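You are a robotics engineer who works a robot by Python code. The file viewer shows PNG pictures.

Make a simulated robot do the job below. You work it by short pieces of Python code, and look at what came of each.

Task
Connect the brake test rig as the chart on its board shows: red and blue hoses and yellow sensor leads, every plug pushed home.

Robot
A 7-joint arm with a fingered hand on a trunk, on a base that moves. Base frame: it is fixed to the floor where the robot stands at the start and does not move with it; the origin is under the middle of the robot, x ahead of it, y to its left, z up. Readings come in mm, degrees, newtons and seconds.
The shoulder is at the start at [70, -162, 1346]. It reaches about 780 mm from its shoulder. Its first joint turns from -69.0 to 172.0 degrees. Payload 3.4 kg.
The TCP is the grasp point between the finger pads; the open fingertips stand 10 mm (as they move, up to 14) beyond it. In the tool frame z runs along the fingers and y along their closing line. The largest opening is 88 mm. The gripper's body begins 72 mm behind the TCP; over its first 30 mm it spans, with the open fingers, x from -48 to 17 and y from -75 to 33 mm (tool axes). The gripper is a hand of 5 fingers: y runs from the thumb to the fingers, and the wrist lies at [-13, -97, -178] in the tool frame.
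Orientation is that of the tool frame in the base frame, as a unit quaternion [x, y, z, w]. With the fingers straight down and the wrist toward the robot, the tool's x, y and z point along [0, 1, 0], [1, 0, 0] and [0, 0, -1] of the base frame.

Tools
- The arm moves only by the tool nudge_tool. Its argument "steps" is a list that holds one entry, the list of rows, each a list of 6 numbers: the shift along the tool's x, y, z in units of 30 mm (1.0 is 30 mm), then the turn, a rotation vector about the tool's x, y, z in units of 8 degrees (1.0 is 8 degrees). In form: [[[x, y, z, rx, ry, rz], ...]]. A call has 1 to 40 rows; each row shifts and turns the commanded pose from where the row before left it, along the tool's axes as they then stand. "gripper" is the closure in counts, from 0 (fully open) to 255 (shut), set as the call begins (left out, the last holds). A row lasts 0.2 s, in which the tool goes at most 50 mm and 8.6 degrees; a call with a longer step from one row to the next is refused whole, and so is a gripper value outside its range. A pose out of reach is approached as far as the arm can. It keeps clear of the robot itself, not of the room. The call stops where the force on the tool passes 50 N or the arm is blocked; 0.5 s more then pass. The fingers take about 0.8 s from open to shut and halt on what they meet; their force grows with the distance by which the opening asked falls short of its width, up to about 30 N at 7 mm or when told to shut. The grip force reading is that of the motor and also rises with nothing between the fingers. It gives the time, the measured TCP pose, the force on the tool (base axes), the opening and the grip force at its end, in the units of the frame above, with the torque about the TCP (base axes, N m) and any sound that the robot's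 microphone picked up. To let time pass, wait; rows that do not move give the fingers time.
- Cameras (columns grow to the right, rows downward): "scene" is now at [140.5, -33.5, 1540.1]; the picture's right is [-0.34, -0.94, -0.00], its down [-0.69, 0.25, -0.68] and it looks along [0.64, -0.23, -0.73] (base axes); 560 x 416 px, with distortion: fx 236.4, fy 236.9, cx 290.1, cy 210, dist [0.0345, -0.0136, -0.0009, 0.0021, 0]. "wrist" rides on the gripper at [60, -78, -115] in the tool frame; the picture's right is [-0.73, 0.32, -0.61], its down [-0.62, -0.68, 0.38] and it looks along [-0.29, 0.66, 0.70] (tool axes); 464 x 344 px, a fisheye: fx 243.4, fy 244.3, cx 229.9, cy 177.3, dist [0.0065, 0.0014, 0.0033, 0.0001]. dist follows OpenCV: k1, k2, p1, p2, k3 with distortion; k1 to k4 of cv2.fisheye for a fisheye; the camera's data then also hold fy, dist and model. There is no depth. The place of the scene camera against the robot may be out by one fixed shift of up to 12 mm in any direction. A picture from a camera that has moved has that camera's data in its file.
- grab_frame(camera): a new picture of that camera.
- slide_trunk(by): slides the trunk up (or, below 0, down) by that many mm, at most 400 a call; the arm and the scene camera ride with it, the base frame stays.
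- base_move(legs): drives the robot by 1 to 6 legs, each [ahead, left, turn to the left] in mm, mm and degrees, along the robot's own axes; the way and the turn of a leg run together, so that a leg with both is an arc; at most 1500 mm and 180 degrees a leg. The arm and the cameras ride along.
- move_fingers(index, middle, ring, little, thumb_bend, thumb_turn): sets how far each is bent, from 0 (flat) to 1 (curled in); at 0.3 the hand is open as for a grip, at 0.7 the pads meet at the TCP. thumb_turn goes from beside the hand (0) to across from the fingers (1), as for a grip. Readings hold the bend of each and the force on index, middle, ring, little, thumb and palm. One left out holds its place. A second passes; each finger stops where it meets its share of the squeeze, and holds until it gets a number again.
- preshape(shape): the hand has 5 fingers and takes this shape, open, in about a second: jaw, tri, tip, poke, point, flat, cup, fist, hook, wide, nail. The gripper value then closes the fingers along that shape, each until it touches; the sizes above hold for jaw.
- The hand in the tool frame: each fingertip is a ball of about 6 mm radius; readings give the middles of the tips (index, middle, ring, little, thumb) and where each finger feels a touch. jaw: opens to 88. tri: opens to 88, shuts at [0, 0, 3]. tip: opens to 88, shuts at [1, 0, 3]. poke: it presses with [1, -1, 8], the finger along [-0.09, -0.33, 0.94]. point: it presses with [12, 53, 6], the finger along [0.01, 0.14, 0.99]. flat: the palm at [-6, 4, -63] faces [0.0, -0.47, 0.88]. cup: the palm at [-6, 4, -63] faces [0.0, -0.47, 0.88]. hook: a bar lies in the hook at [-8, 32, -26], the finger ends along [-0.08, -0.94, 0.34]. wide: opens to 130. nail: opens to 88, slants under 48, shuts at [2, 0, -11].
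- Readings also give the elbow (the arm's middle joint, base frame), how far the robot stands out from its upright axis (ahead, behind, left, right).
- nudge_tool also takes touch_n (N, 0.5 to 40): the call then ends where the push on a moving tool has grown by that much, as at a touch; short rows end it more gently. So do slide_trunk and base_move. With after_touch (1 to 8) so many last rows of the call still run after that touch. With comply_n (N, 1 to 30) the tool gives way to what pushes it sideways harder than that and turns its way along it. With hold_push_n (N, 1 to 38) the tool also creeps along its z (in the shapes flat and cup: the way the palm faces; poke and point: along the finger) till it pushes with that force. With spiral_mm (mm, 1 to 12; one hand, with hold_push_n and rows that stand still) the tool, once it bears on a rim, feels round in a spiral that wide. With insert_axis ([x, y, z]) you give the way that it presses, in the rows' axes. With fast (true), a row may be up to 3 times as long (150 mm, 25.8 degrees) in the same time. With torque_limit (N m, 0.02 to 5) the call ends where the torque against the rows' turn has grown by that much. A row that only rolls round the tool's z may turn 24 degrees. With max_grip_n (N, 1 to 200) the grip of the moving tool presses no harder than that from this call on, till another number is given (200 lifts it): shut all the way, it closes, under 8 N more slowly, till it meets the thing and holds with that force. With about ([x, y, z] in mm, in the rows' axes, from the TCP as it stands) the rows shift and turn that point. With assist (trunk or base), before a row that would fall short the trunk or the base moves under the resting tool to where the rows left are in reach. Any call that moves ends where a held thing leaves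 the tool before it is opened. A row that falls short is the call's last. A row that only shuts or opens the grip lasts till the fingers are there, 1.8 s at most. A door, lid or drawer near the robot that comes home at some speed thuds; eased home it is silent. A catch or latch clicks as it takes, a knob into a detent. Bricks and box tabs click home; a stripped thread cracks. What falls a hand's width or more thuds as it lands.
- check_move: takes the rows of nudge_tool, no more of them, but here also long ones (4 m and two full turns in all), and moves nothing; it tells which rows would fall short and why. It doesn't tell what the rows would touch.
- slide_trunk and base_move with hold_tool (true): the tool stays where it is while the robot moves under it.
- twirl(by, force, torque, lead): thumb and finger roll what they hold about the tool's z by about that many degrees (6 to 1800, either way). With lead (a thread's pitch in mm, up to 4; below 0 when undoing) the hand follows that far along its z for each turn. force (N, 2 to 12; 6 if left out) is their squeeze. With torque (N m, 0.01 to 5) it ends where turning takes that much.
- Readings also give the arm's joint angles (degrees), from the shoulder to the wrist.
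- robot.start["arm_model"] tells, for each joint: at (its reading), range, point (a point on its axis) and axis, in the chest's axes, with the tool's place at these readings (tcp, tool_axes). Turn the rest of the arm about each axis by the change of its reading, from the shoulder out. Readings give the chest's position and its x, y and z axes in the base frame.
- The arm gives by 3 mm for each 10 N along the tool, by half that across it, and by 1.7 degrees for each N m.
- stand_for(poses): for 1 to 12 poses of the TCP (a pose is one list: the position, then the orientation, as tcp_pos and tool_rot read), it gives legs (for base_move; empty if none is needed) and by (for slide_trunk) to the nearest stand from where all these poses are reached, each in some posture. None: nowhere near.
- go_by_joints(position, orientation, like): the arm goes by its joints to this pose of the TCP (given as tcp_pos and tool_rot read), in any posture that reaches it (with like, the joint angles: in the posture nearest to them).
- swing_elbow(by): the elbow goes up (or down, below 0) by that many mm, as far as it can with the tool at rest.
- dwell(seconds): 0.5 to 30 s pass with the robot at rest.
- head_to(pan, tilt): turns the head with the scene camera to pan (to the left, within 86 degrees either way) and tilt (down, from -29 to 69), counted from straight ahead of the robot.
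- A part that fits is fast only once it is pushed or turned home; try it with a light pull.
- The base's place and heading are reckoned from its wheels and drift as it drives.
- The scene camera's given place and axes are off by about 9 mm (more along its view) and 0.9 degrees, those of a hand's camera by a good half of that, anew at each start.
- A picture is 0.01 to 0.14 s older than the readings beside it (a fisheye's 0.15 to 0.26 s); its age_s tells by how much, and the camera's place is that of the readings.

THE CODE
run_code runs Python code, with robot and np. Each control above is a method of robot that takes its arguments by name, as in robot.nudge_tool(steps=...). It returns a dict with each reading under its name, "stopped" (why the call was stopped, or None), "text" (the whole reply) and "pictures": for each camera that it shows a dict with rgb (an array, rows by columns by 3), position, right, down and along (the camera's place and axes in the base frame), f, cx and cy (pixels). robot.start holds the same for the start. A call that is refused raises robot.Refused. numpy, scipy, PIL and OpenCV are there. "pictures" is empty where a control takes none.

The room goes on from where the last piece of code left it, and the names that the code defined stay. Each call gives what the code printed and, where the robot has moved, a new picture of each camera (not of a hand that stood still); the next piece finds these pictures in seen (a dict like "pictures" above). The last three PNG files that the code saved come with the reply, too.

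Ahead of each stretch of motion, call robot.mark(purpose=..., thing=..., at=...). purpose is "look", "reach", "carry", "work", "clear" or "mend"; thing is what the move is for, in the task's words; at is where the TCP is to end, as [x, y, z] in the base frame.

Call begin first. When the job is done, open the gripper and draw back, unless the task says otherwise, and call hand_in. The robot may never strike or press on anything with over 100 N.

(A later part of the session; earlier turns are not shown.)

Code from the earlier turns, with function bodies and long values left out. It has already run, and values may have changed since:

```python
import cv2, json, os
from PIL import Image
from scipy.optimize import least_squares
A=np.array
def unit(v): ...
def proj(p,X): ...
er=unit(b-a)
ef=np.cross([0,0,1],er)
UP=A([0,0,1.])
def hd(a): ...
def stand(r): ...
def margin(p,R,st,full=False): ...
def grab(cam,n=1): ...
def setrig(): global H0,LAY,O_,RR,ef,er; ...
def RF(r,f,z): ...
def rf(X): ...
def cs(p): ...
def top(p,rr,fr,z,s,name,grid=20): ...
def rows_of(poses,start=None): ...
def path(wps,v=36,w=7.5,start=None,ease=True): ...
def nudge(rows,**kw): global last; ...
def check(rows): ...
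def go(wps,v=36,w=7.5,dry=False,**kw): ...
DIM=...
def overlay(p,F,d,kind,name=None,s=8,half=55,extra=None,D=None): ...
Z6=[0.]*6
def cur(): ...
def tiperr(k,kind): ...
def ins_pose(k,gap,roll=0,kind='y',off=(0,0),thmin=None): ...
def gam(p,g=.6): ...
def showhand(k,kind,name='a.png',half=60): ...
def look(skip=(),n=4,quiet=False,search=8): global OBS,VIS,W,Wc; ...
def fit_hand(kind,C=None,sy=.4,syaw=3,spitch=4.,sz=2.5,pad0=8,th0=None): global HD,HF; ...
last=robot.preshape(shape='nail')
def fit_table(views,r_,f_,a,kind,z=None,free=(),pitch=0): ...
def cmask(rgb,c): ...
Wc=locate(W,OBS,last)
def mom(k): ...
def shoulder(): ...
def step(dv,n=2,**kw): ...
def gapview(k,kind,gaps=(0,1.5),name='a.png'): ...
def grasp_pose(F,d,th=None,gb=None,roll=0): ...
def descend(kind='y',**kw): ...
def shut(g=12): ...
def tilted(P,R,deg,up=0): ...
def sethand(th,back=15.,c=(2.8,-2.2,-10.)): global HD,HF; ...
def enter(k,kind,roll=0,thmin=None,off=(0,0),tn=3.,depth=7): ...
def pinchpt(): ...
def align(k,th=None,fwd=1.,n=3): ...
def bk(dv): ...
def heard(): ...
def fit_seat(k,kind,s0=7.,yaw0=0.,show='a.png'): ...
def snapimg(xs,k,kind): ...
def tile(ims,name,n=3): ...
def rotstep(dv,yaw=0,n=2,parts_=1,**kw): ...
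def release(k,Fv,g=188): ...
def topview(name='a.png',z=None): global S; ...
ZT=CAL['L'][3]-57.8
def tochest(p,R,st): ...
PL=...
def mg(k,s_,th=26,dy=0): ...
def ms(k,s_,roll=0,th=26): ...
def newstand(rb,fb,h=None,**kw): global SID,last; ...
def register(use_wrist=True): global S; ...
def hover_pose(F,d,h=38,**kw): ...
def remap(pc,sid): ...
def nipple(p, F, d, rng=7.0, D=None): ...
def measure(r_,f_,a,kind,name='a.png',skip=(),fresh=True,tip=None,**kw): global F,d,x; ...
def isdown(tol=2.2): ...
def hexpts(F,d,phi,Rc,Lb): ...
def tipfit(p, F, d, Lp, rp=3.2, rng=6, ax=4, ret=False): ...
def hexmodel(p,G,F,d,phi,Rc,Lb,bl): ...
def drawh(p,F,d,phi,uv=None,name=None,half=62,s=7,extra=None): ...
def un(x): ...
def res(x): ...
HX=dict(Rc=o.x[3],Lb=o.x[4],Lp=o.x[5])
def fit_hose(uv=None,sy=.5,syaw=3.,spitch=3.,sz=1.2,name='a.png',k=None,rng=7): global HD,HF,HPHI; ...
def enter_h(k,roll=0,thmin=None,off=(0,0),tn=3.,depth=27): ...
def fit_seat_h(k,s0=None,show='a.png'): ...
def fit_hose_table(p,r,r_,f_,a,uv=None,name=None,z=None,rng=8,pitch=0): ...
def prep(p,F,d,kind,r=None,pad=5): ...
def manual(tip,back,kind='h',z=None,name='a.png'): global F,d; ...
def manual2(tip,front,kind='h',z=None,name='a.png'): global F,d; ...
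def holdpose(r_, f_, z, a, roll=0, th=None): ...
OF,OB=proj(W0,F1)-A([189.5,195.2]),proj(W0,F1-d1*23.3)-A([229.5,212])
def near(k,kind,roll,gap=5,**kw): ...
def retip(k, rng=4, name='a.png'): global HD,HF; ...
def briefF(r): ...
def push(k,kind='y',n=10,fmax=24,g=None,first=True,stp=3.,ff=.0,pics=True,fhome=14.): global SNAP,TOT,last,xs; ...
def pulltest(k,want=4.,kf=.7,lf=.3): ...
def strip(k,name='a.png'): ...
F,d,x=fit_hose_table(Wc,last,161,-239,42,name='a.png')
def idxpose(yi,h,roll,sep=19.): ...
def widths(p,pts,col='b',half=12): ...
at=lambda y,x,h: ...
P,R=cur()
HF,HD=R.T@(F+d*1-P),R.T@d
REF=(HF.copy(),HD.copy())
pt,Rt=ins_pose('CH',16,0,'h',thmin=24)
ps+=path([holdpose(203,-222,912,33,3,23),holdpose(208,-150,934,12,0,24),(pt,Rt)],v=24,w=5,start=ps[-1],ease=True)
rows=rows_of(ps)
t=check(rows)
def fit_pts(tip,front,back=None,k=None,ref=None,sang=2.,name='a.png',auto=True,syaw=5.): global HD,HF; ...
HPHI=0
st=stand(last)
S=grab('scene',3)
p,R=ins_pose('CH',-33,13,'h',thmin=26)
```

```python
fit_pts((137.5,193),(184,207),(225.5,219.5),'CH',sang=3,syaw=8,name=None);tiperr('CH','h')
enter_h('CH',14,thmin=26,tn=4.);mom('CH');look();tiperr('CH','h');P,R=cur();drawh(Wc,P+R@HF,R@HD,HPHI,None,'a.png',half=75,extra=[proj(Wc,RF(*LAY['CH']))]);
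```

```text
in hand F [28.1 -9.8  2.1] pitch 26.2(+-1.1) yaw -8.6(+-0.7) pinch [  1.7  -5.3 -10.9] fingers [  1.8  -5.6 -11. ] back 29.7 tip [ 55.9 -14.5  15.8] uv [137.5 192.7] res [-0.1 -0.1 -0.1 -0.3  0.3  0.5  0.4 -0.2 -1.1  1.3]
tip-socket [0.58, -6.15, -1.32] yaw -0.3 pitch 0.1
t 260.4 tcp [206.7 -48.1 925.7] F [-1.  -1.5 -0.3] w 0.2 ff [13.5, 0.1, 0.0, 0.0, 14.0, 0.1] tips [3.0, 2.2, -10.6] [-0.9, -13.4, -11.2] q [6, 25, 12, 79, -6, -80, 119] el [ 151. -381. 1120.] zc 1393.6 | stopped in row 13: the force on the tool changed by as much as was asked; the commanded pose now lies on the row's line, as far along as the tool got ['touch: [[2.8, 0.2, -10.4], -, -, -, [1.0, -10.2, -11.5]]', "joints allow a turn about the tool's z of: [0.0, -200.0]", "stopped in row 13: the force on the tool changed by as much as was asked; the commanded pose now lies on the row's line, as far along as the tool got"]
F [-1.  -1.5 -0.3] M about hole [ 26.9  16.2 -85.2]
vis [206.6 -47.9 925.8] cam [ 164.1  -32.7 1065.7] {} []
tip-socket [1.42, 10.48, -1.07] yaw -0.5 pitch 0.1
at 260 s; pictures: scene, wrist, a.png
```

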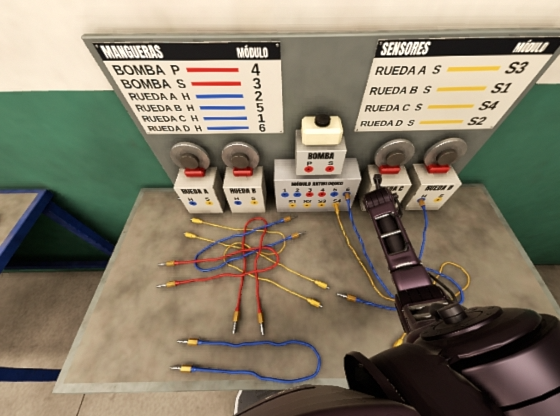

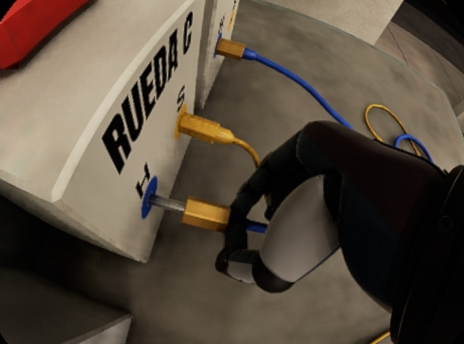

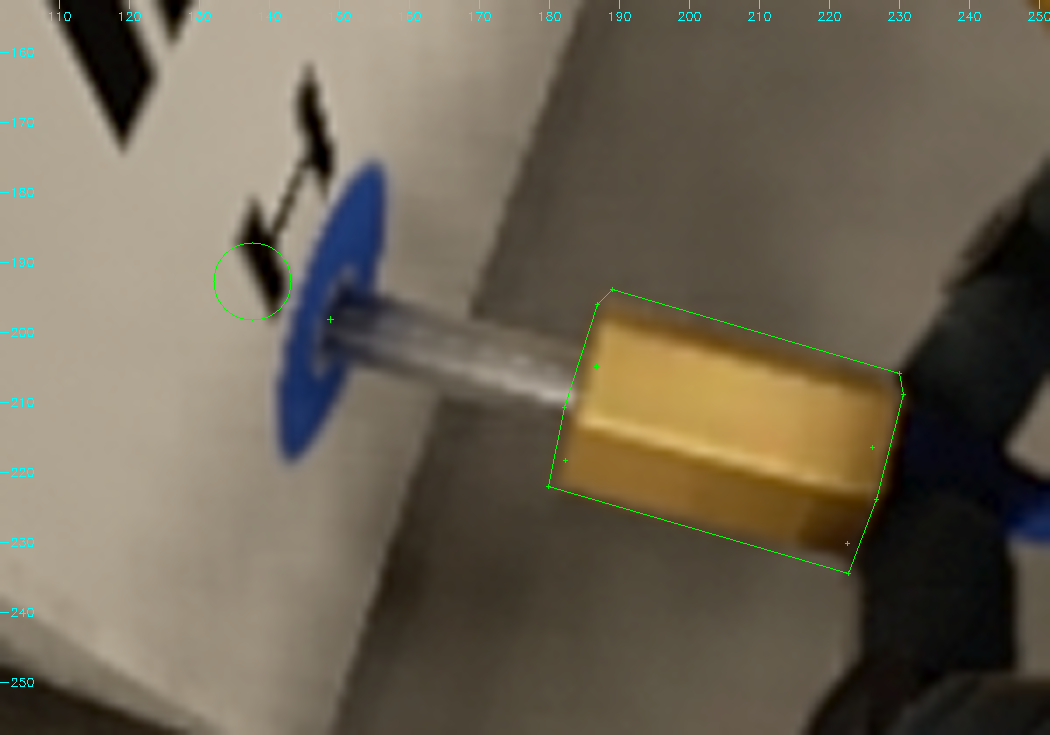

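```python
push('CH','h',g=18,stp=[4,4.5,4.5,4,4,3.5])
```

```text
F [-1.  -1.5 -0.3] M about hole [ 27.   16.  -84.8]
t 261.0 tcp [205.7 -46.1 925.7] w 0.3 ff 20.6 17.6   | F [ 0.5 -7.5 -0.1] M about hole [-49.7   0.  -21.2]
seat: out 20.5 yaw 1.2 lat -0.8 grip back 29.0 phi -10
t 261.7 tcp [204.6 -44.7 926. ] w 0.8 ff 25.5 18.3   | F [ -0.  -11.8   0.3] M about hole [-76.6   1.7 -34.2]
seat: out 18.9 yaw 1.1 lat -1.2 grip back 29.0 phi -9
t 262.4 tcp [204.7 -39.7 926.7] w 1.2 ff 26.7 20.7   | F [ -1.3 -13.4   1.7] M about hole [-140.7  -18.4 -127.1]
seat: out 12.9 yaw 0.5 lat -0.9 grip back 29.2 phi -9
t 263.2 tcp [204.1 -37.5 927. ] w 1.5 ff 29.3 18.8   | F [ -0.9 -16.1   0.2] M about hole [ -95.8    6.5 -118.1]
seat: out 10.5 yaw 0.9 lat -1.2 grip back 29.3 phi -10
t 263.8 tcp [204.7 -29.7 928.6] w 1.2 ff 25.6 17.6   | F [  0.9 -10.   -0.6] M about hole [-20.   -4.2  -3.7]
seat: out 3.6 yaw 1.4 lat -0.9 grip back 29.3 phi -10
t 264.5 tcp [204.9 -26.7 927.6] w 1.1 ff 25.9 17.5  snap | F [  0.5 -10.1  -1.1] M about hole [-43.1  11.6 -68.6]
seat: out 0.3 yaw 1.3 lat -0.2 grip back 29.0 phi -7
t 265.2 tcp [204.8 -26.7 927.6] w 1.5 ff 30.4 17.2   | F [  0.8 -15.5  -1.2] M about hole [ -5.5  14.3 -52.2]
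seat: out 1.1 yaw 1.0 lat -0.8 grip back 28.8 phi -8
snap True commanded [-4.2 27.5  3.3]
at 265 s; pictures: scene, wrist, a.png
```

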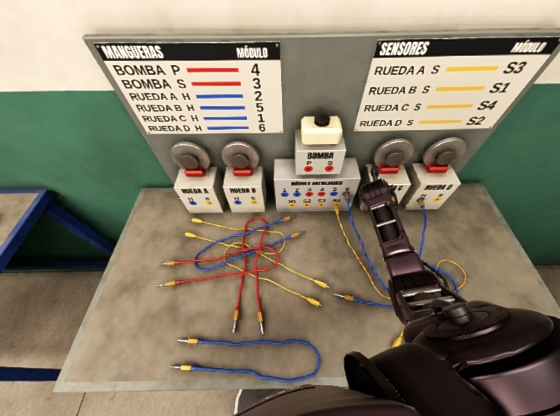

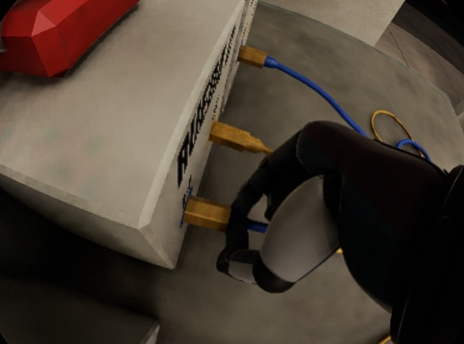

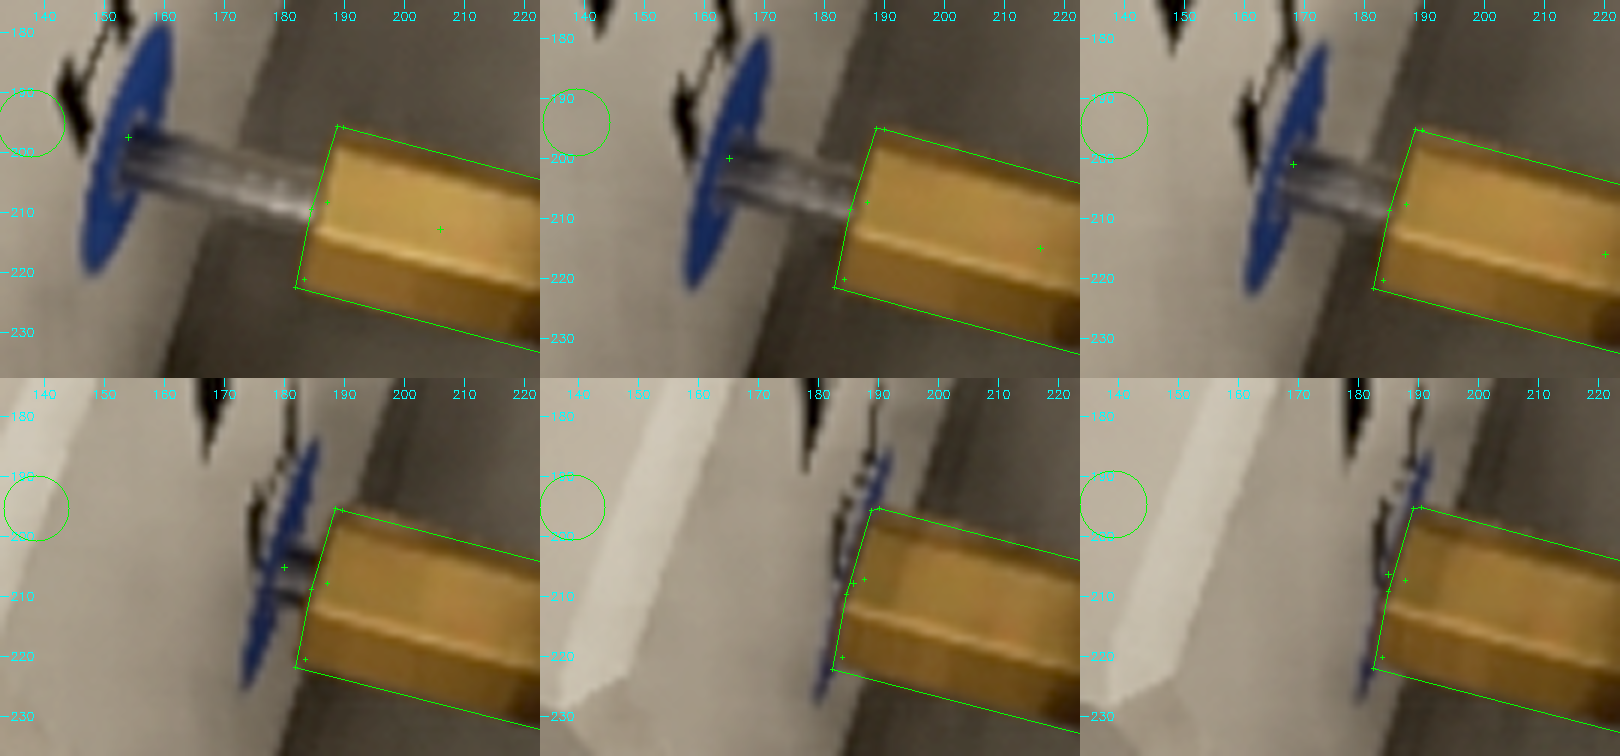

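```python
Fv=pulltest('CH',4.,.66);look(n=3);xs,_=fit_seat_h('CH',0.5)
GB=27;st=stand(last)
for k in('Y4a','Y4b'):
    r_,f_,a=PL[k];m,q,el=margin(*grasp_pose(RF(r_,f_,ZT+6),hd(a)),st,True);print(k,m,q.round(),el.round())
F=RF(208,-455,ZT+6);d=hd(132);hp,Rg=hover_pose(F,d,h=45);P,R=cur();up=unit(-R[:,2]+ef*(R[:,2]@ef))
wps=[(P+up*26-ef*14,R),holdpose(215,-130,990,15,10),holdpose(240,-290,985,70,4),holdpose(238,-400,960,115),(hp,Rg)]
go(wps,v=36,w=7.5,dry=True)
```

```text
F [  0.8 -15.5  -1.2] M about hole [ -3.4  13.7 -43.8]
t 266.5 tcp [203.8 -29.1 928.7] F [ 0.6  5.7 -0.3] w 0.0 ff [18.7, 0.0, 0.1, 0.1, 17.1, 0.0] tips [4.0, 2.1, -10.4] [0.9, -14.4, -11.2] q [10, 25, 11, 76, -7, -79, 118] el [ 147. -367. 1128.] zc 1392.6 | None ['mean force: [4.34, -3.27, 0.0]', 'touch: [[2.4, -0.1, -9.9], -, -, -, [1.8, -10.2, -10.2]]', "joints allow a turn about the tool's z of: [90.0, -180.0]"]
F [ 1.   5.5 -0.1] M about hole [-36.1 -69.3   6.2]
vis [203.5 -29.7 928.2] cam [ 161.1  -14.4 1068.1] {} []
seat: out 1.5 yaw -0.4 lat -1.2 grip back 30.6 phi -8
Y4a 18.560025966288144 [-47.  22.  32.  87.  94. -67. -73.] [-120. -290. -209.]
Y4b 14.842994920841846 [-51.  24.  34.  79. 102. -69. -83.] [-130. -301. -191.]
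CHECK 21 every row is in reach
at 267 s; pictures: scene, wrist, a.png
```

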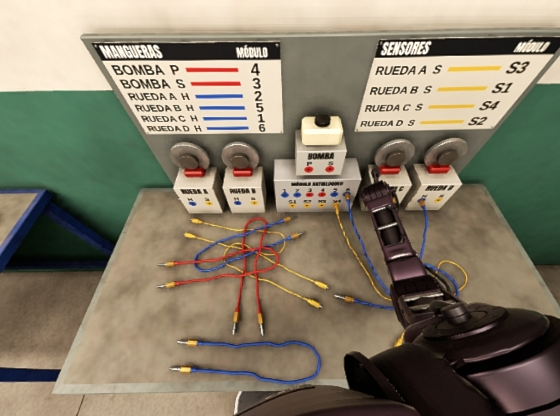

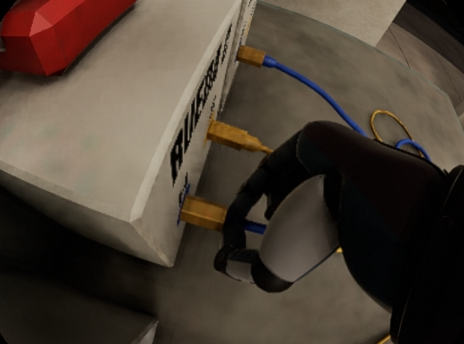

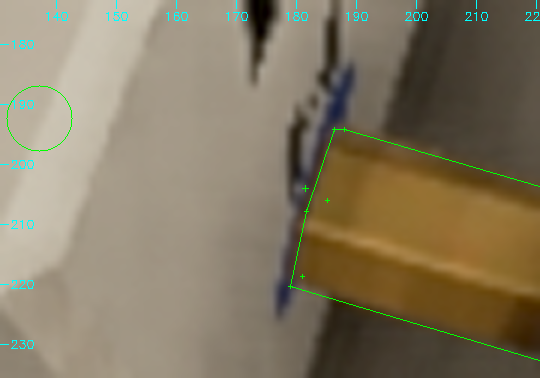

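```python
release('CH',Fv,188)
robot.mark(purpose='reach',thing='yellow lead plug for D S',at=grasp_pose(F,d)[0].tolist())
go(wps,v=36,w=7.5);look()
Image.fromarray(cv2.resize(gam(Wc,.7)['rgb'],None,fx=2,fy=2,interpolation=cv2.INTER_CUBIC)).save('b.png')
S=grab('scene',3);top(gam(cs(S),.85),(-60,560),(-520,20),ZT+5,1.8,'c.png',50);
measure(208,-455,132,'y',fresh=False)
```

```text
t 268.1 tcp [203.7 -32.4 928. ] F [-0.5  0.4 -0.6] w 24.3 ff [0.0, 0.0, 0.1, 0.0, 0.0, 0.0] tips [1.8, 18.2, -10.8] [2.2, -19.2, -10.8] q [10, 26, 11, 75, -7, -79, 118] el [ 145. -367. 1124.] zc 1392.8 | None ["joints allow a turn about the tool's z of: [90.0, -180.0]"]
t 273.3 tcp [ 239.5 -438.4  920.1] F [0.4 0.1 0. ] w 24.3 ff [0.0, 0.0, 0.0, 0.1, 0.0, 0.0] tips [1.8, 18.2, -10.8] [2.2, -19.2, -10.8] q [-58, 26, 39, 87, 105, -71, -78] el [ 263. -636. 1230.] zc 1392.9 | None ["joints allow a turn about the tool's z of: [110.0, -110.0]"]
vis [ 240.8 -438.9  920.5] cam [ 289.9 -498.7 1045.5] {'BH': [0.2, 0.1], 'BS': [0.1, 0.0], '1': [0.0, 0.0], '2': [0.0, -0.0], '3': [-0.0, -0.0], '4': [-0.0, -0.0], '5': [-0.1, -0.0], 'S1': [-0.0, 0.1], 'S2': [-0.1, -0.1], 'S3': [-0.2, -0.1]} []
plug [212.92, -456.14, 141.78, 886.8, -0.0, 1.04] rms 0.090
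grip point in tool [-9.7 10.3 32.8] [ 88.8 -16.4  43.1]
at 273 s; pictures: scene, wrist, b.png, c.png, a.png
```

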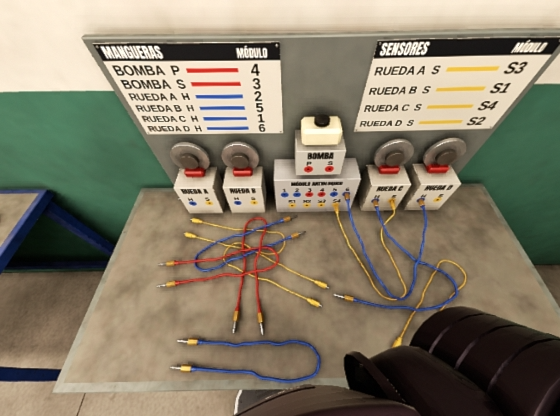

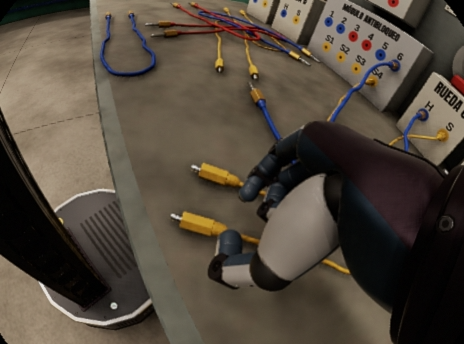

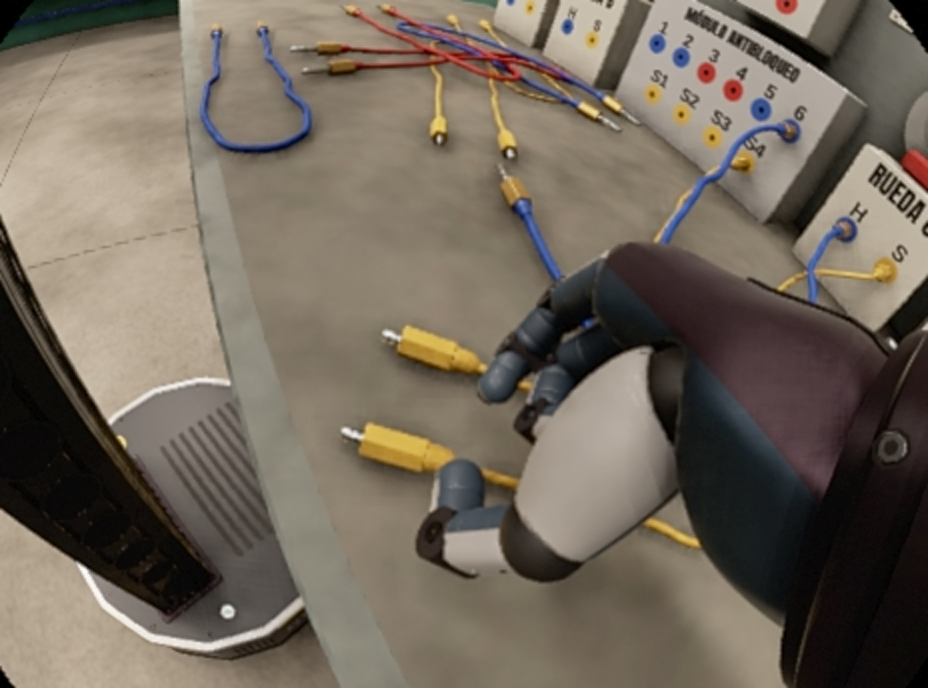

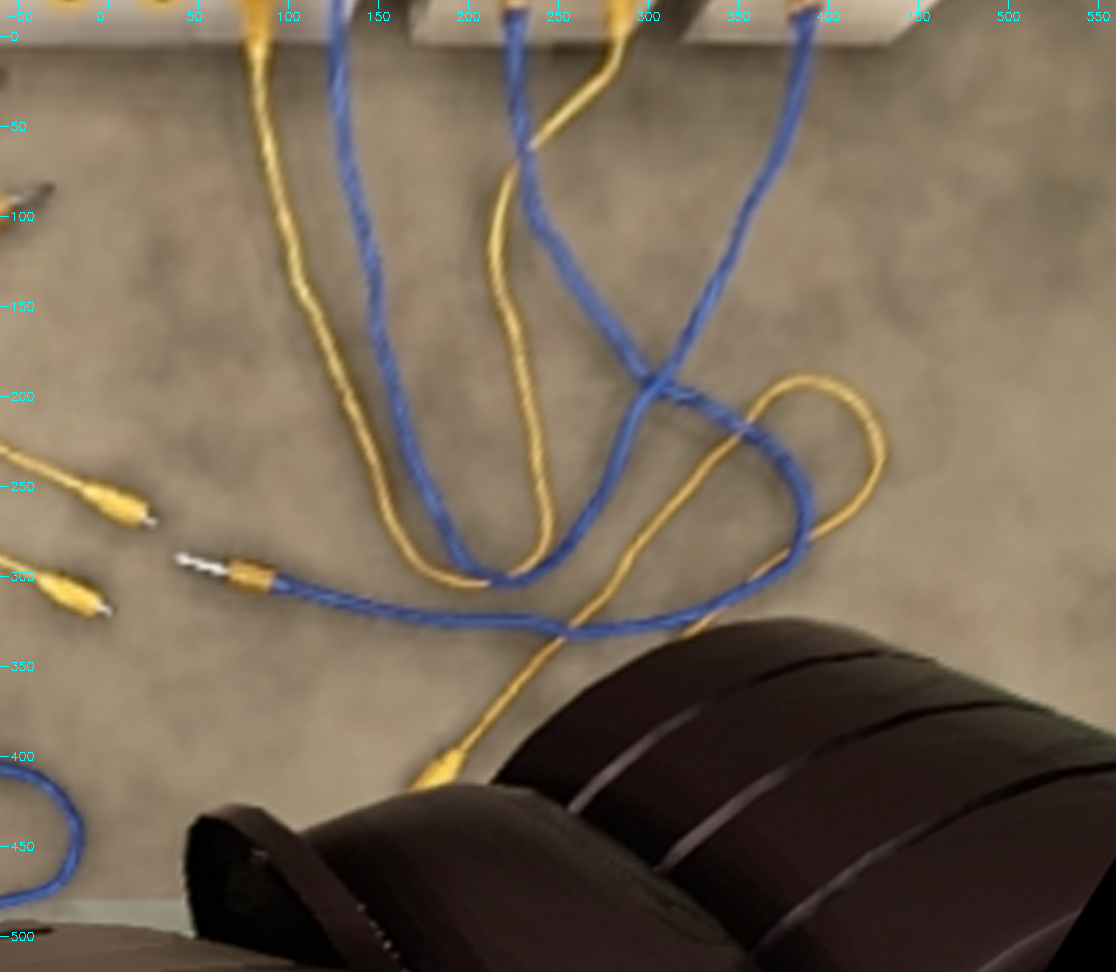

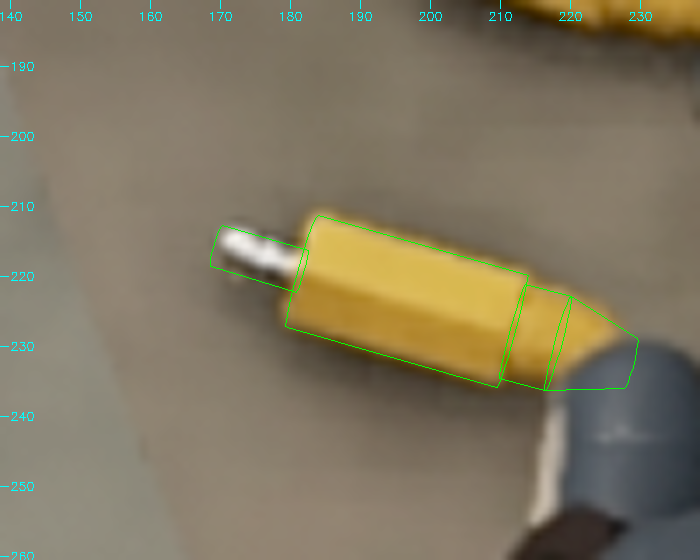

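```python
descend('y');ok=isdown();print(ok)
if ok:
    shut(15);measure(*x[:3],'y');
else: overlay(gam(Wc,.7),F,d,'y','a.png')
```

```text
t 276.3 tcp [ 226.8 -435.8  876.4] F [-0.4 -0.3  0.5] w 24.3 ff [0.0, 0.0, 0.0, 0.0, 0.2, 0.0] tips [1.8, 18.2, -10.8] [2.2, -19.2, -10.8] q [-51, 31, 28, 78, 104, -69, -87] el [ 270. -598. 1209.] zc 1392.4 | stopped in row 12: the force on the tool changed by as much as was asked; the commanded pose now lies on the row's line, as far along as the tool got ["joints allow a turn about the tool's z of: [120.0, -110.0]", "stopped in row 12: the force on the tool changed by as much as was asked; the commanded pose now lies on the row's line, as far along as the tool got"]
tips over bench 6.4 grip point in tool [  2.1  -0.9 -10.3]
True
t 279.1 tcp [ 227.3 -436.7  874.7] F [1.5 0.2 3.4] w 3.5 ff [12.9, 0.0, 0.0, 0.1, 15.0, 0.0] tips [3.6, 4.4, -11.1] [3.6, -13.3, -12.0] q [-51, 31, 28, 77, 104, -69, -87] el [ 269. -599. 1211.] zc 1392.5 | None ['mean force: [-0.24, -0.7, 3.07]', 'touch: [[3.7, 0.3, -9.6], -, -, -, [4.0, -8.7, -8.2]]', "joints allow a turn about the tool's z of: [120.0, -110.0]"]
vis [ 227.4 -436.5  875.4] cam [ 285.4 -487.6 1000.5] {'BH': [0.1, 0.1], 'BS': [0.1, 0.1], '1': [0.0, -0.0], '2': [0.0, -0.0], '3': [0.0, -0.1], '4': [0.0, -0.1], '5': [0.0, 0.2], 'S1': [-0.0, -0.0], 'S2': [-0.1, -0.1], 'S3': [-0.1, -0.1]} []
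plug [213.08, -457.99, 135.45, 886.8, -0.0, 1.5] rms 0.100
grip point in tool [  4.   -5.  -10.7] [89.4 10.3 43.6]
at 279 s; pictures: scene, wrist, a.png
```

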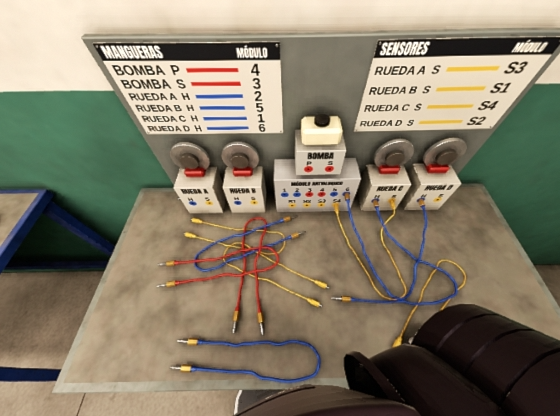

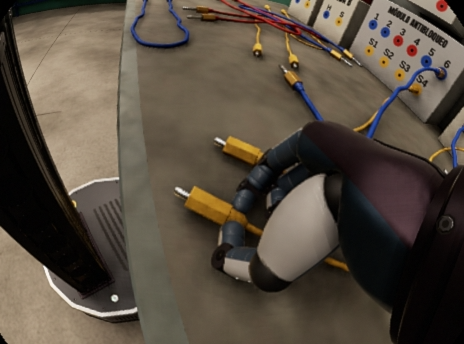

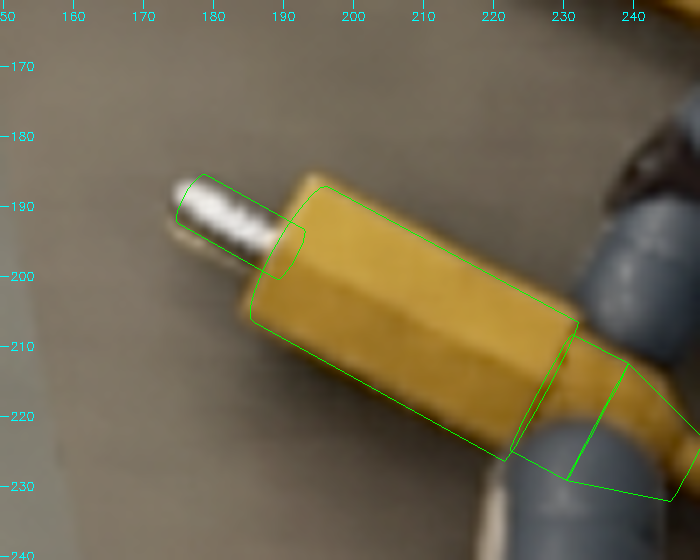

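```python
P,R=cur();HF,HD=R.T@(F-P),R.T@d;REF=(HF.copy(),HD.copy())
pt,Rt=ins_pose('DS',14,0,'y')
robot.mark(purpose='carry',thing='yellow lead plug to D S',at=pt.tolist())
ps=[(P+UP*h,R) for h in(1,2.2,3.7,6,10)]
ps+=path([holdpose(300,-435,915,116),holdpose(385,-400,925,82),holdpose(450,-315,932,48),holdpose(462,-210,938,22),holdpose(428,-105,940,5),(pt,Rt)],v=36,w=7.5,start=ps[-1],ease=True)
rows=rows_of(ps);t=check(rows);print(len(rows),t[:300])
if t.startswith('every'):
    nudge(rows+[Z6]);look();fit_hand('y');tiperr('DS','y');showhand('DS','y')
```

```text
27 every row is in reach
fingertips at the last pose, as now bent (base frame): [[688.0, -651.0, 937.0], [664.0, -638.0, 967.0], [651.0, -632.0, 965.0], [640.0, -629.0, 965.0], [691.0, -635.0, 937.0]]
t 286.1 tcp [408.9 -46.4 926.2] F [ 0.3 -0.1  0.5] w 2.6 ff [11.1, 0.0, 0.1, 0.0, 11.9, 0.0] tips [2.6, 4.2, -10.8] [3.6, -13.3, -12.0] q [9, 32, 39, 52, -8, -43, 77] el [ 189. -364. 1147.] zc 1393.7 | None ['touch: [[4.2, 0.4, -9.8], -, -, -, [3.2, -9.0, -9.7]]', "joints allow a turn about the tool's z of: [40.0, -70.0]"]
vis [408.  -46.4 926.2] cam [ 331.3  -51.1 1051.6] {'DS': [0.0, -0.0]} []
in hand F [29.3 -4.6 -1.2] pitch 17.9 yaw -0.3 pinch [ 2.9 -4.5 -9.7] back 27.8 tip [38.3 -4.7  1.7] bl 1.2 rms 0.10
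tip-socket [-8.45, -11.94, 2.9] yaw 6.5 pitch 8.2
at 286 s; pictures: scene, wrist, a.png
```

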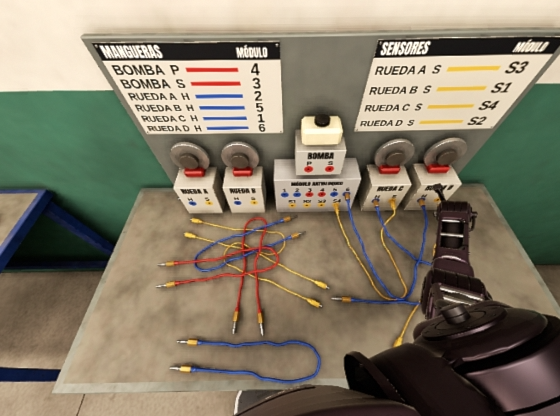

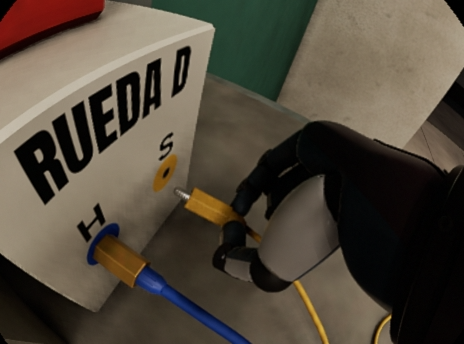

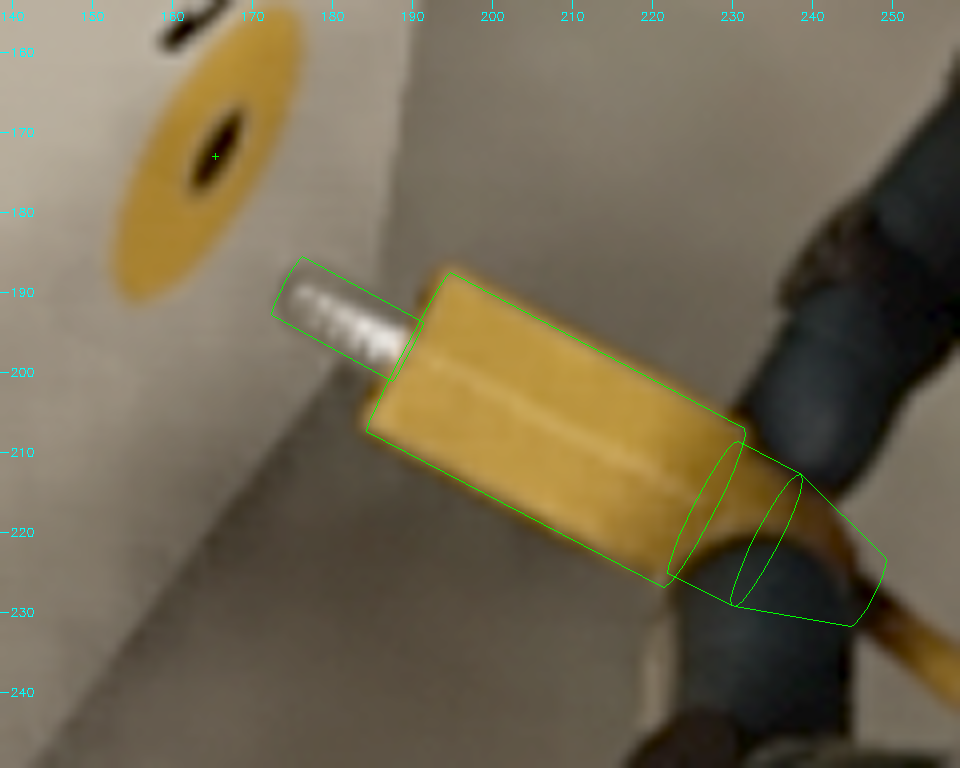

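```python
near('DS','y',0,5);look();fit_hand('y');tiperr('DS','y');showhand('DS','y')
```

```text
t 287.8 tcp [414.3 -42.9 927.7] F [-0.2  0.2  0.5] w 2.1 ff [11.1, 0.1, 0.0, 0.1, 11.7, 0.0] tips [2.6, 4.2, -10.8] [4.7, -13.7, -11.9] q [18, 35, 36, 43, -18, -51, 82] el [ 186. -327. 1167.] zc 1393.7 | None ['touch: [[4.4, 0.8, -10.3], -, -, -, [3.8, -9.0, -10.0]]', "joints allow a turn about the tool's z of: [20.0, -50.0]"]
vis [413.  -42.9 926.5] cam [ 336.1  -20.8 1049.8] {'DS': [0.0, -0.0]} []
in hand F [31.4 -2.7 -2.9] pitch 13.7 yaw 3.2 pinch [ 2.7 -4.4 -9.9] back 29.5 tip [40.6 -2.2 -0.6] bl 0.3 rms 0.10
tip-socket [2.99, -4.47, 0.87] yaw -3.5 pitch 4.0
at 288 s; pictures: scene, wrist, a.png
```

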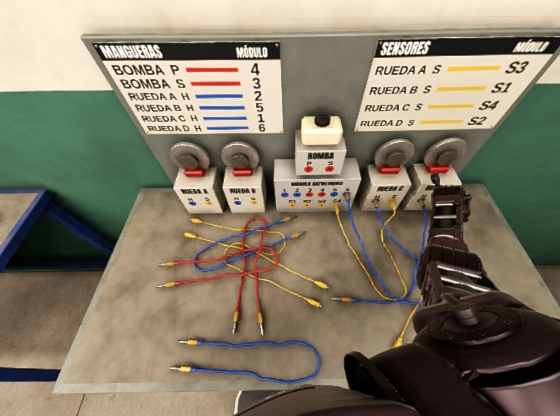

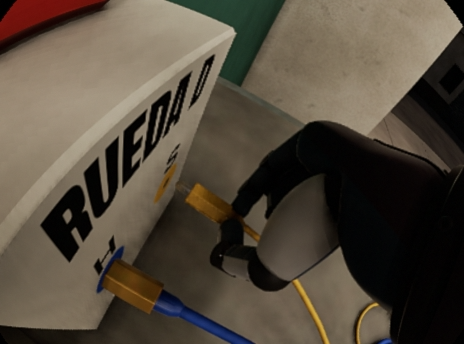

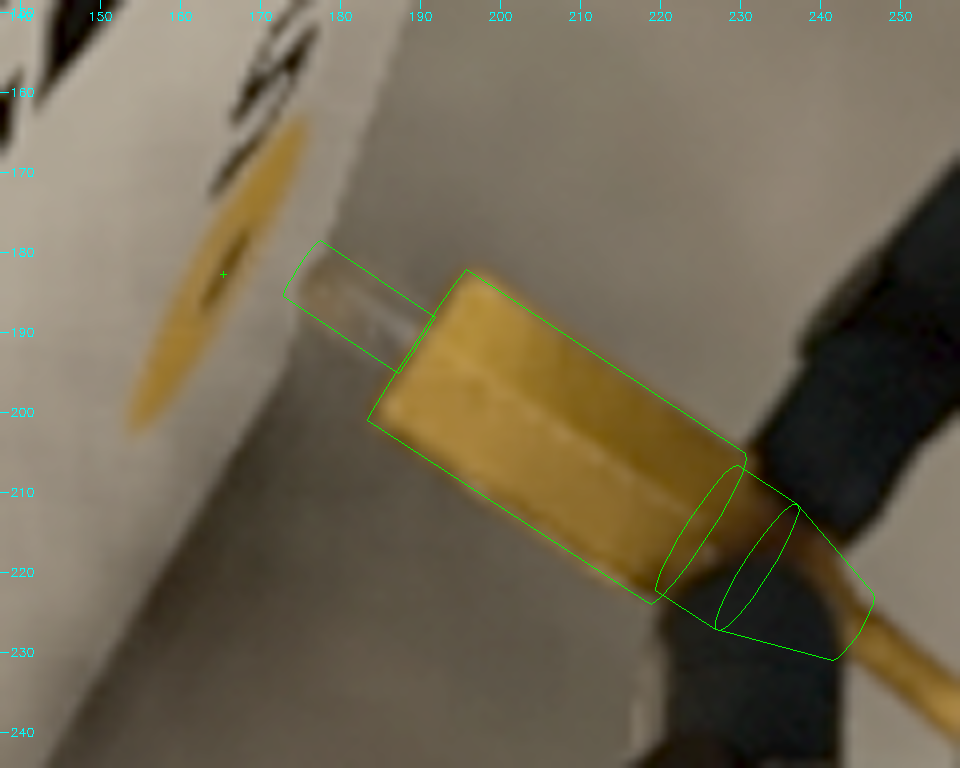

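```python
c=pinchpt();t_,y_=np.radians(15.3),np.radians(4.4);HD=A([np.cos(t_)*np.cos(y_),np.sin(y_),np.sin(t_)*np.cos(y_)]);HF=c+HD*28.8
def enter_t(k,kind,tn=3.,depth=7,off=(0,0)):
    # translation only: tip onto the axis, then straight in
    P,R=cur();e=tiperr(k,kind);pt=P-er*(e[0]-off[0])-UP*(e[2]-off[1])+ef*max(-e[1]-3,0);g=min(-e[1],3)
    robot.mark(purpose='work',thing='plug into '+k,at=(pt+ef*(g+DIM[kind]['Lp'])).tolist())
    ps=path([(pt,R)],v=3,w=2.5,ease=False)+[(pt+ef*1.3*i,R) for i in range(1,int((depth+g)/1.3)+1)]
    rows=rows_of(ps);t=check(rows)
    if not t.startswith('every'): print(t);raise RuntimeError
    nudge(rows,touch_n=tn)
enter_t('DS','y');mom('DS');look();tiperr('DS','y');xs=fit_seat('DS','y',8,-3);P,R=cur();print('pinch',rf(P+R@pinchpt())-LAY['DS'])
```

```text
tip-socket [3.75, -4.98, -0.21] yaw -4.6 pitch 2.4
t 290.2 tcp [411.1 -35.  926.2] F [-0.4 -1.  -0.5] w 2.1 ff [11.9, 0.0, 0.0, 0.1, 11.6, 0.0] tips [2.6, 4.2, -10.8] [1.0, -12.1, -11.8] q [21, 36, 35, 39, -19, -50, 83] el [ 184. -316. 1174.] zc 1393.7 | stopped in row 9: the force on the tool changed by as much as was asked; the commanded pose now lies on the row's line, as far along as the tool got ['touch: [[3.2, 1.1, -9.2], -, -, -, [3.2, -9.0, -10.1]]', "joints allow a turn about the tool's z of: [10.0, -50.0]", "stopped in row 9: the force on the tool changed by as much as was asked; the commanded pose now lies on the row's line, as far along as the tool got"]
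F [-0.4 -1.  -0.5] M about hole [  6.8 -25.6 -25.5]
vis [410.9 -34.6 925.9] cam [ 334.   -12.5 1049.2] {} []
tip-socket [1.65, 3.34, -0.82] yaw -4.7 pitch 2.4
seat: out 6.6 yaw -2.6 pitch 4.3 (kin yaw 3.1) lat 0.2 grip back 28.9 rms 0.10
pinch [ -1.5 -34.7  -2.4]
at 290 s; pictures: scene, wrist, a.png
```

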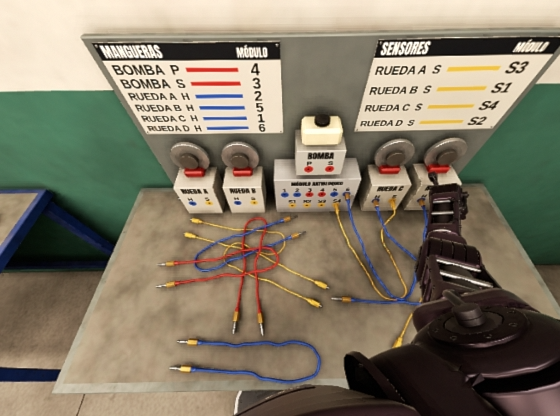

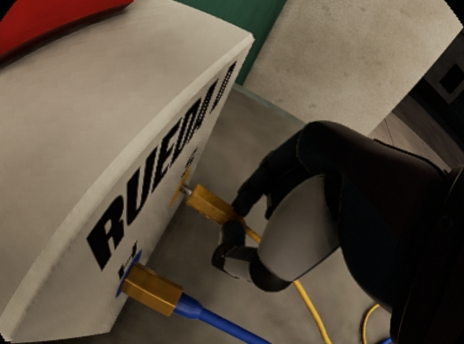

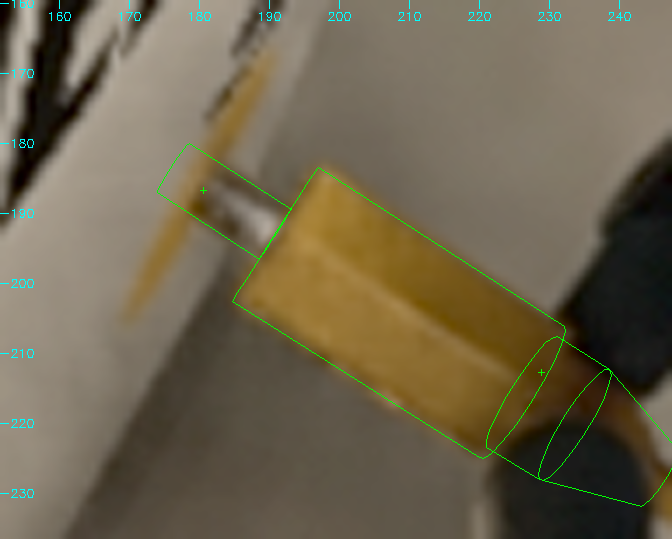

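```python
align('DS',th=20,fwd=1.5,n=2);look(n=2,quiet=True);xs=fit_seat('DS','y',xs[0],0,None)
push('DS','y',g=18,stp=3.,n=8,ff=.2,fhome=15)
```

```text
pinch off axis [ -1.5 -34.7  -2.4] tilt 2.3
t 291.1 tcp [412.  -34.  930.5] F [-0.3 -2.9 -1.4] w 2.1 ff [11.9, 0.0, 0.0, 0.0, 12.5, 0.1] tips [2.6, 4.2, -10.2] [1.0, -12.1, -11.8] q [19, 35, 36, 42, -18, -49, 84] el [ 187. -324. 1168.] zc 1393.6 | None ['touch: [[2.4, 0.9, -9.3], -, -, -, [3.1, -8.9, -8.8]]', "joints allow a turn about the tool's z of: [20.0, -50.0]"]
seat: out 7.2 yaw -2.2 pitch -2.4 (kin yaw 5.3) lat 1.4 grip back 28.3 rms 0.11
F [-0.3 -2.9 -1.4] M about hole [32.8 12.5 25.8]
t 291.8 tcp [411.8 -33.4 929.2] w 0.3 ff 18.7 15.6   | F [-0.1 -5.9 -0.7] M about hole [33.4 -2.3 34.4]
seat: out 5.9 yaw -2.2 pitch -1.9 (kin yaw 4.6) lat 0.4 grip back 28.3 rms 0.11
t 292.5 tcp [412.6 -32.9 928.5] w 0.2 ff 22.0 15.5   | F [ -0.  -10.4  -1.1] M about hole [-28.1  10.7 -38.8]
seat: out 5.6 yaw 0.9 pitch -0.6 (kin yaw 6.6) lat 0.2 grip back 28.4 rms 0.11
t 293.2 tcp [413.7 -31.4 929. ] w 0.3 ff 28.7 15.3   | F [  0.7 -15.6  -1.2] M about hole [ 22.8 -10.9  -8.2]
seat: out 4.4 yaw 1.0 pitch -0.3 (kin yaw 8.1) lat 0.4 grip back 28.2 rms 0.10
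t 293.9 tcp [413.8 -31.  929. ] w 0.3 ff 32.1 16.0   | F [  0.2 -19.   -1.7] M about hole [  -4.1   14.8 -113.2]
seat: out 4.7 yaw -0.0 pitch -0.3 (kin yaw 6.1) lat -0.2 grip back 28.0 rms 0.10
t 294.6 tcp [412.5 -30.5 927.3] w 0.3 ff 41.4 15.4   | F [  1.9 -26.6  -1.3] M about hole [-79.6  13.4  -2.1]
seat: out 4.0 yaw 0.6 pitch 1.0 (kin yaw 7.1) lat -0.0 grip back 27.9 rms 0.11
snap False commanded [-1.9 15.  -0.5]
at 295 s; pictures: scene, wrist, a.png
```

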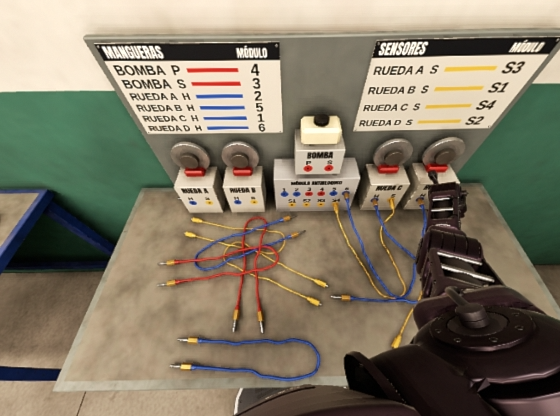

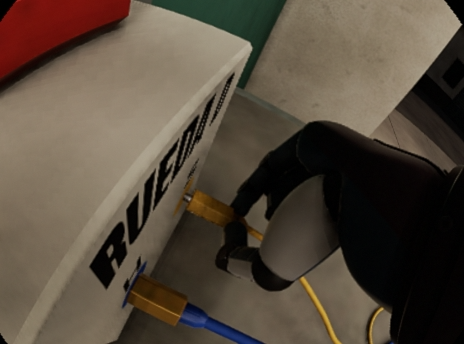

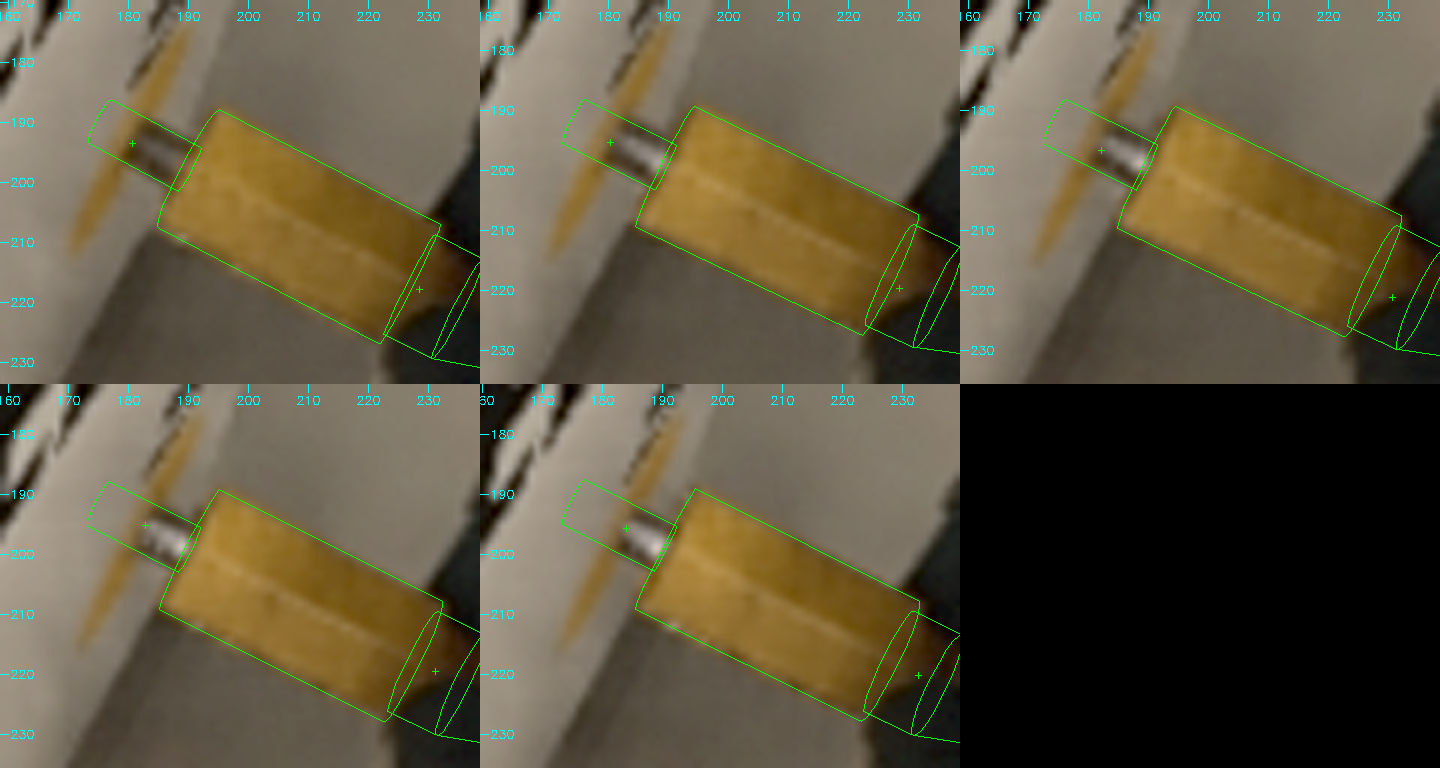

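```python
push('DS','y',stp=2.,n=3,ff=.0,first=False,fmax=32,fhome=15)
```

```text
F [  1.9 -26.6  -1.3] M about hole [-69.3  14.7 -11.9]
t 295.3 tcp [412.3 -30.2 927. ] w 0.3 ff 43.7 14.9   | F [  3.1 -29.8  -1.4] M about hole [-121.5   -0.7   -4.4]
seat: out 3.6 yaw 0.8 pitch 1.3 (kin yaw 6.4) lat 0.0 grip back 27.8 rms 0.12
t 296.0 tcp [412.8 -27.4 928.1] w 0.4 ff 39.8 16.0  snap | F [  1.7 -28.1  -0.8] M about hole [-123.3   13.2  -87.6]
seat: out 1.2 yaw -0.6 pitch -0.6 (kin yaw 6.5) lat 0.3 grip back 28.1 rms 0.10
t 296.7 tcp [412.7 -27.3 928.6] w 0.4 ff 43.0 15.7   | F [  2.3 -31.7  -0.9] M about hole [-152.3   36.9  -75.5]
seat: out 1.3 yaw -0.8 pitch -0.9 (kin yaw 5.9) lat -0.1 grip back 27.2 rms 0.11
snap True commanded [-2.9 21.   2.1]
at 297 s; pictures: scene, wrist, a.png
```

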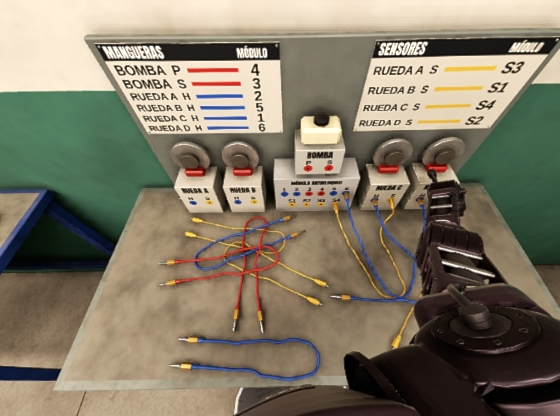

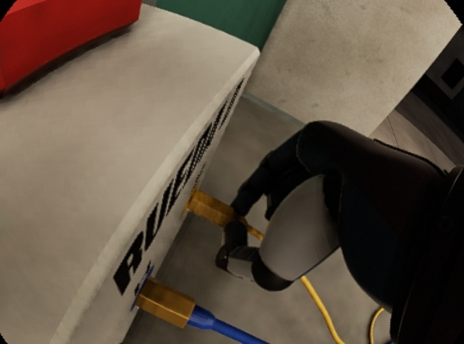

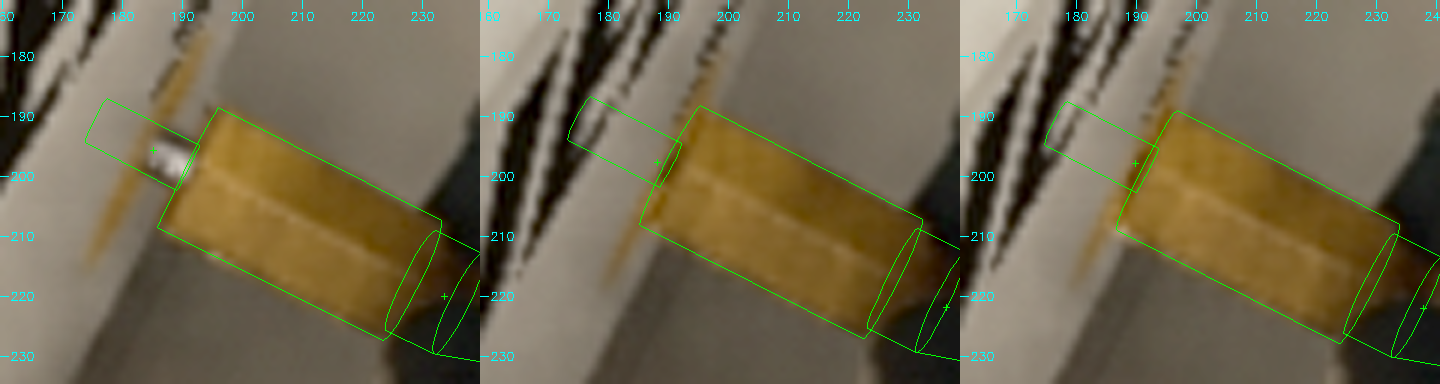

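```python
Fv=pulltest('DS',4.,.58,.4);look(n=3);gapview('DS','y')
S=grab('scene',3);top(gam(cs(S),.85),(-60,560),(-520,20),ZT+5,1.8,'c.png',50);
```

```text
F [  2.3 -31.7  -0.9] M about hole [-151.5   36.2  -51.4]
t 298.0 tcp [410.  -28.4 932.1] F [ 1.3  5.9 -0.4] w 0.0 ff [16.8, 0.1, 0.0, 0.0, 15.7, 0.0] tips [2.9, 3.9, -8.9] [3.5, -11.8, -10.5] q [19, 35, 36, 43, -18, -50, 84] el [ 184. -322. 1168.] zc 1391.8 | None ['mean force: [3.89, -3.13, -1.27]', 'touch: [[4.2, 0.8, -7.4], -, -, -, [3.8, -8.1, -7.7]]', "joints allow a turn about the tool's z of: [20.0, -50.0]"]
F [ 1.4  5.3 -0.8] M about hole [ 34.2 -27.8  10.1]
vis [409.6 -28.9 932.3] cam [ 332.5  -11.8 1056.4] {} []
at 298 s; pictures: scene, wrist, a.png, c.png
```

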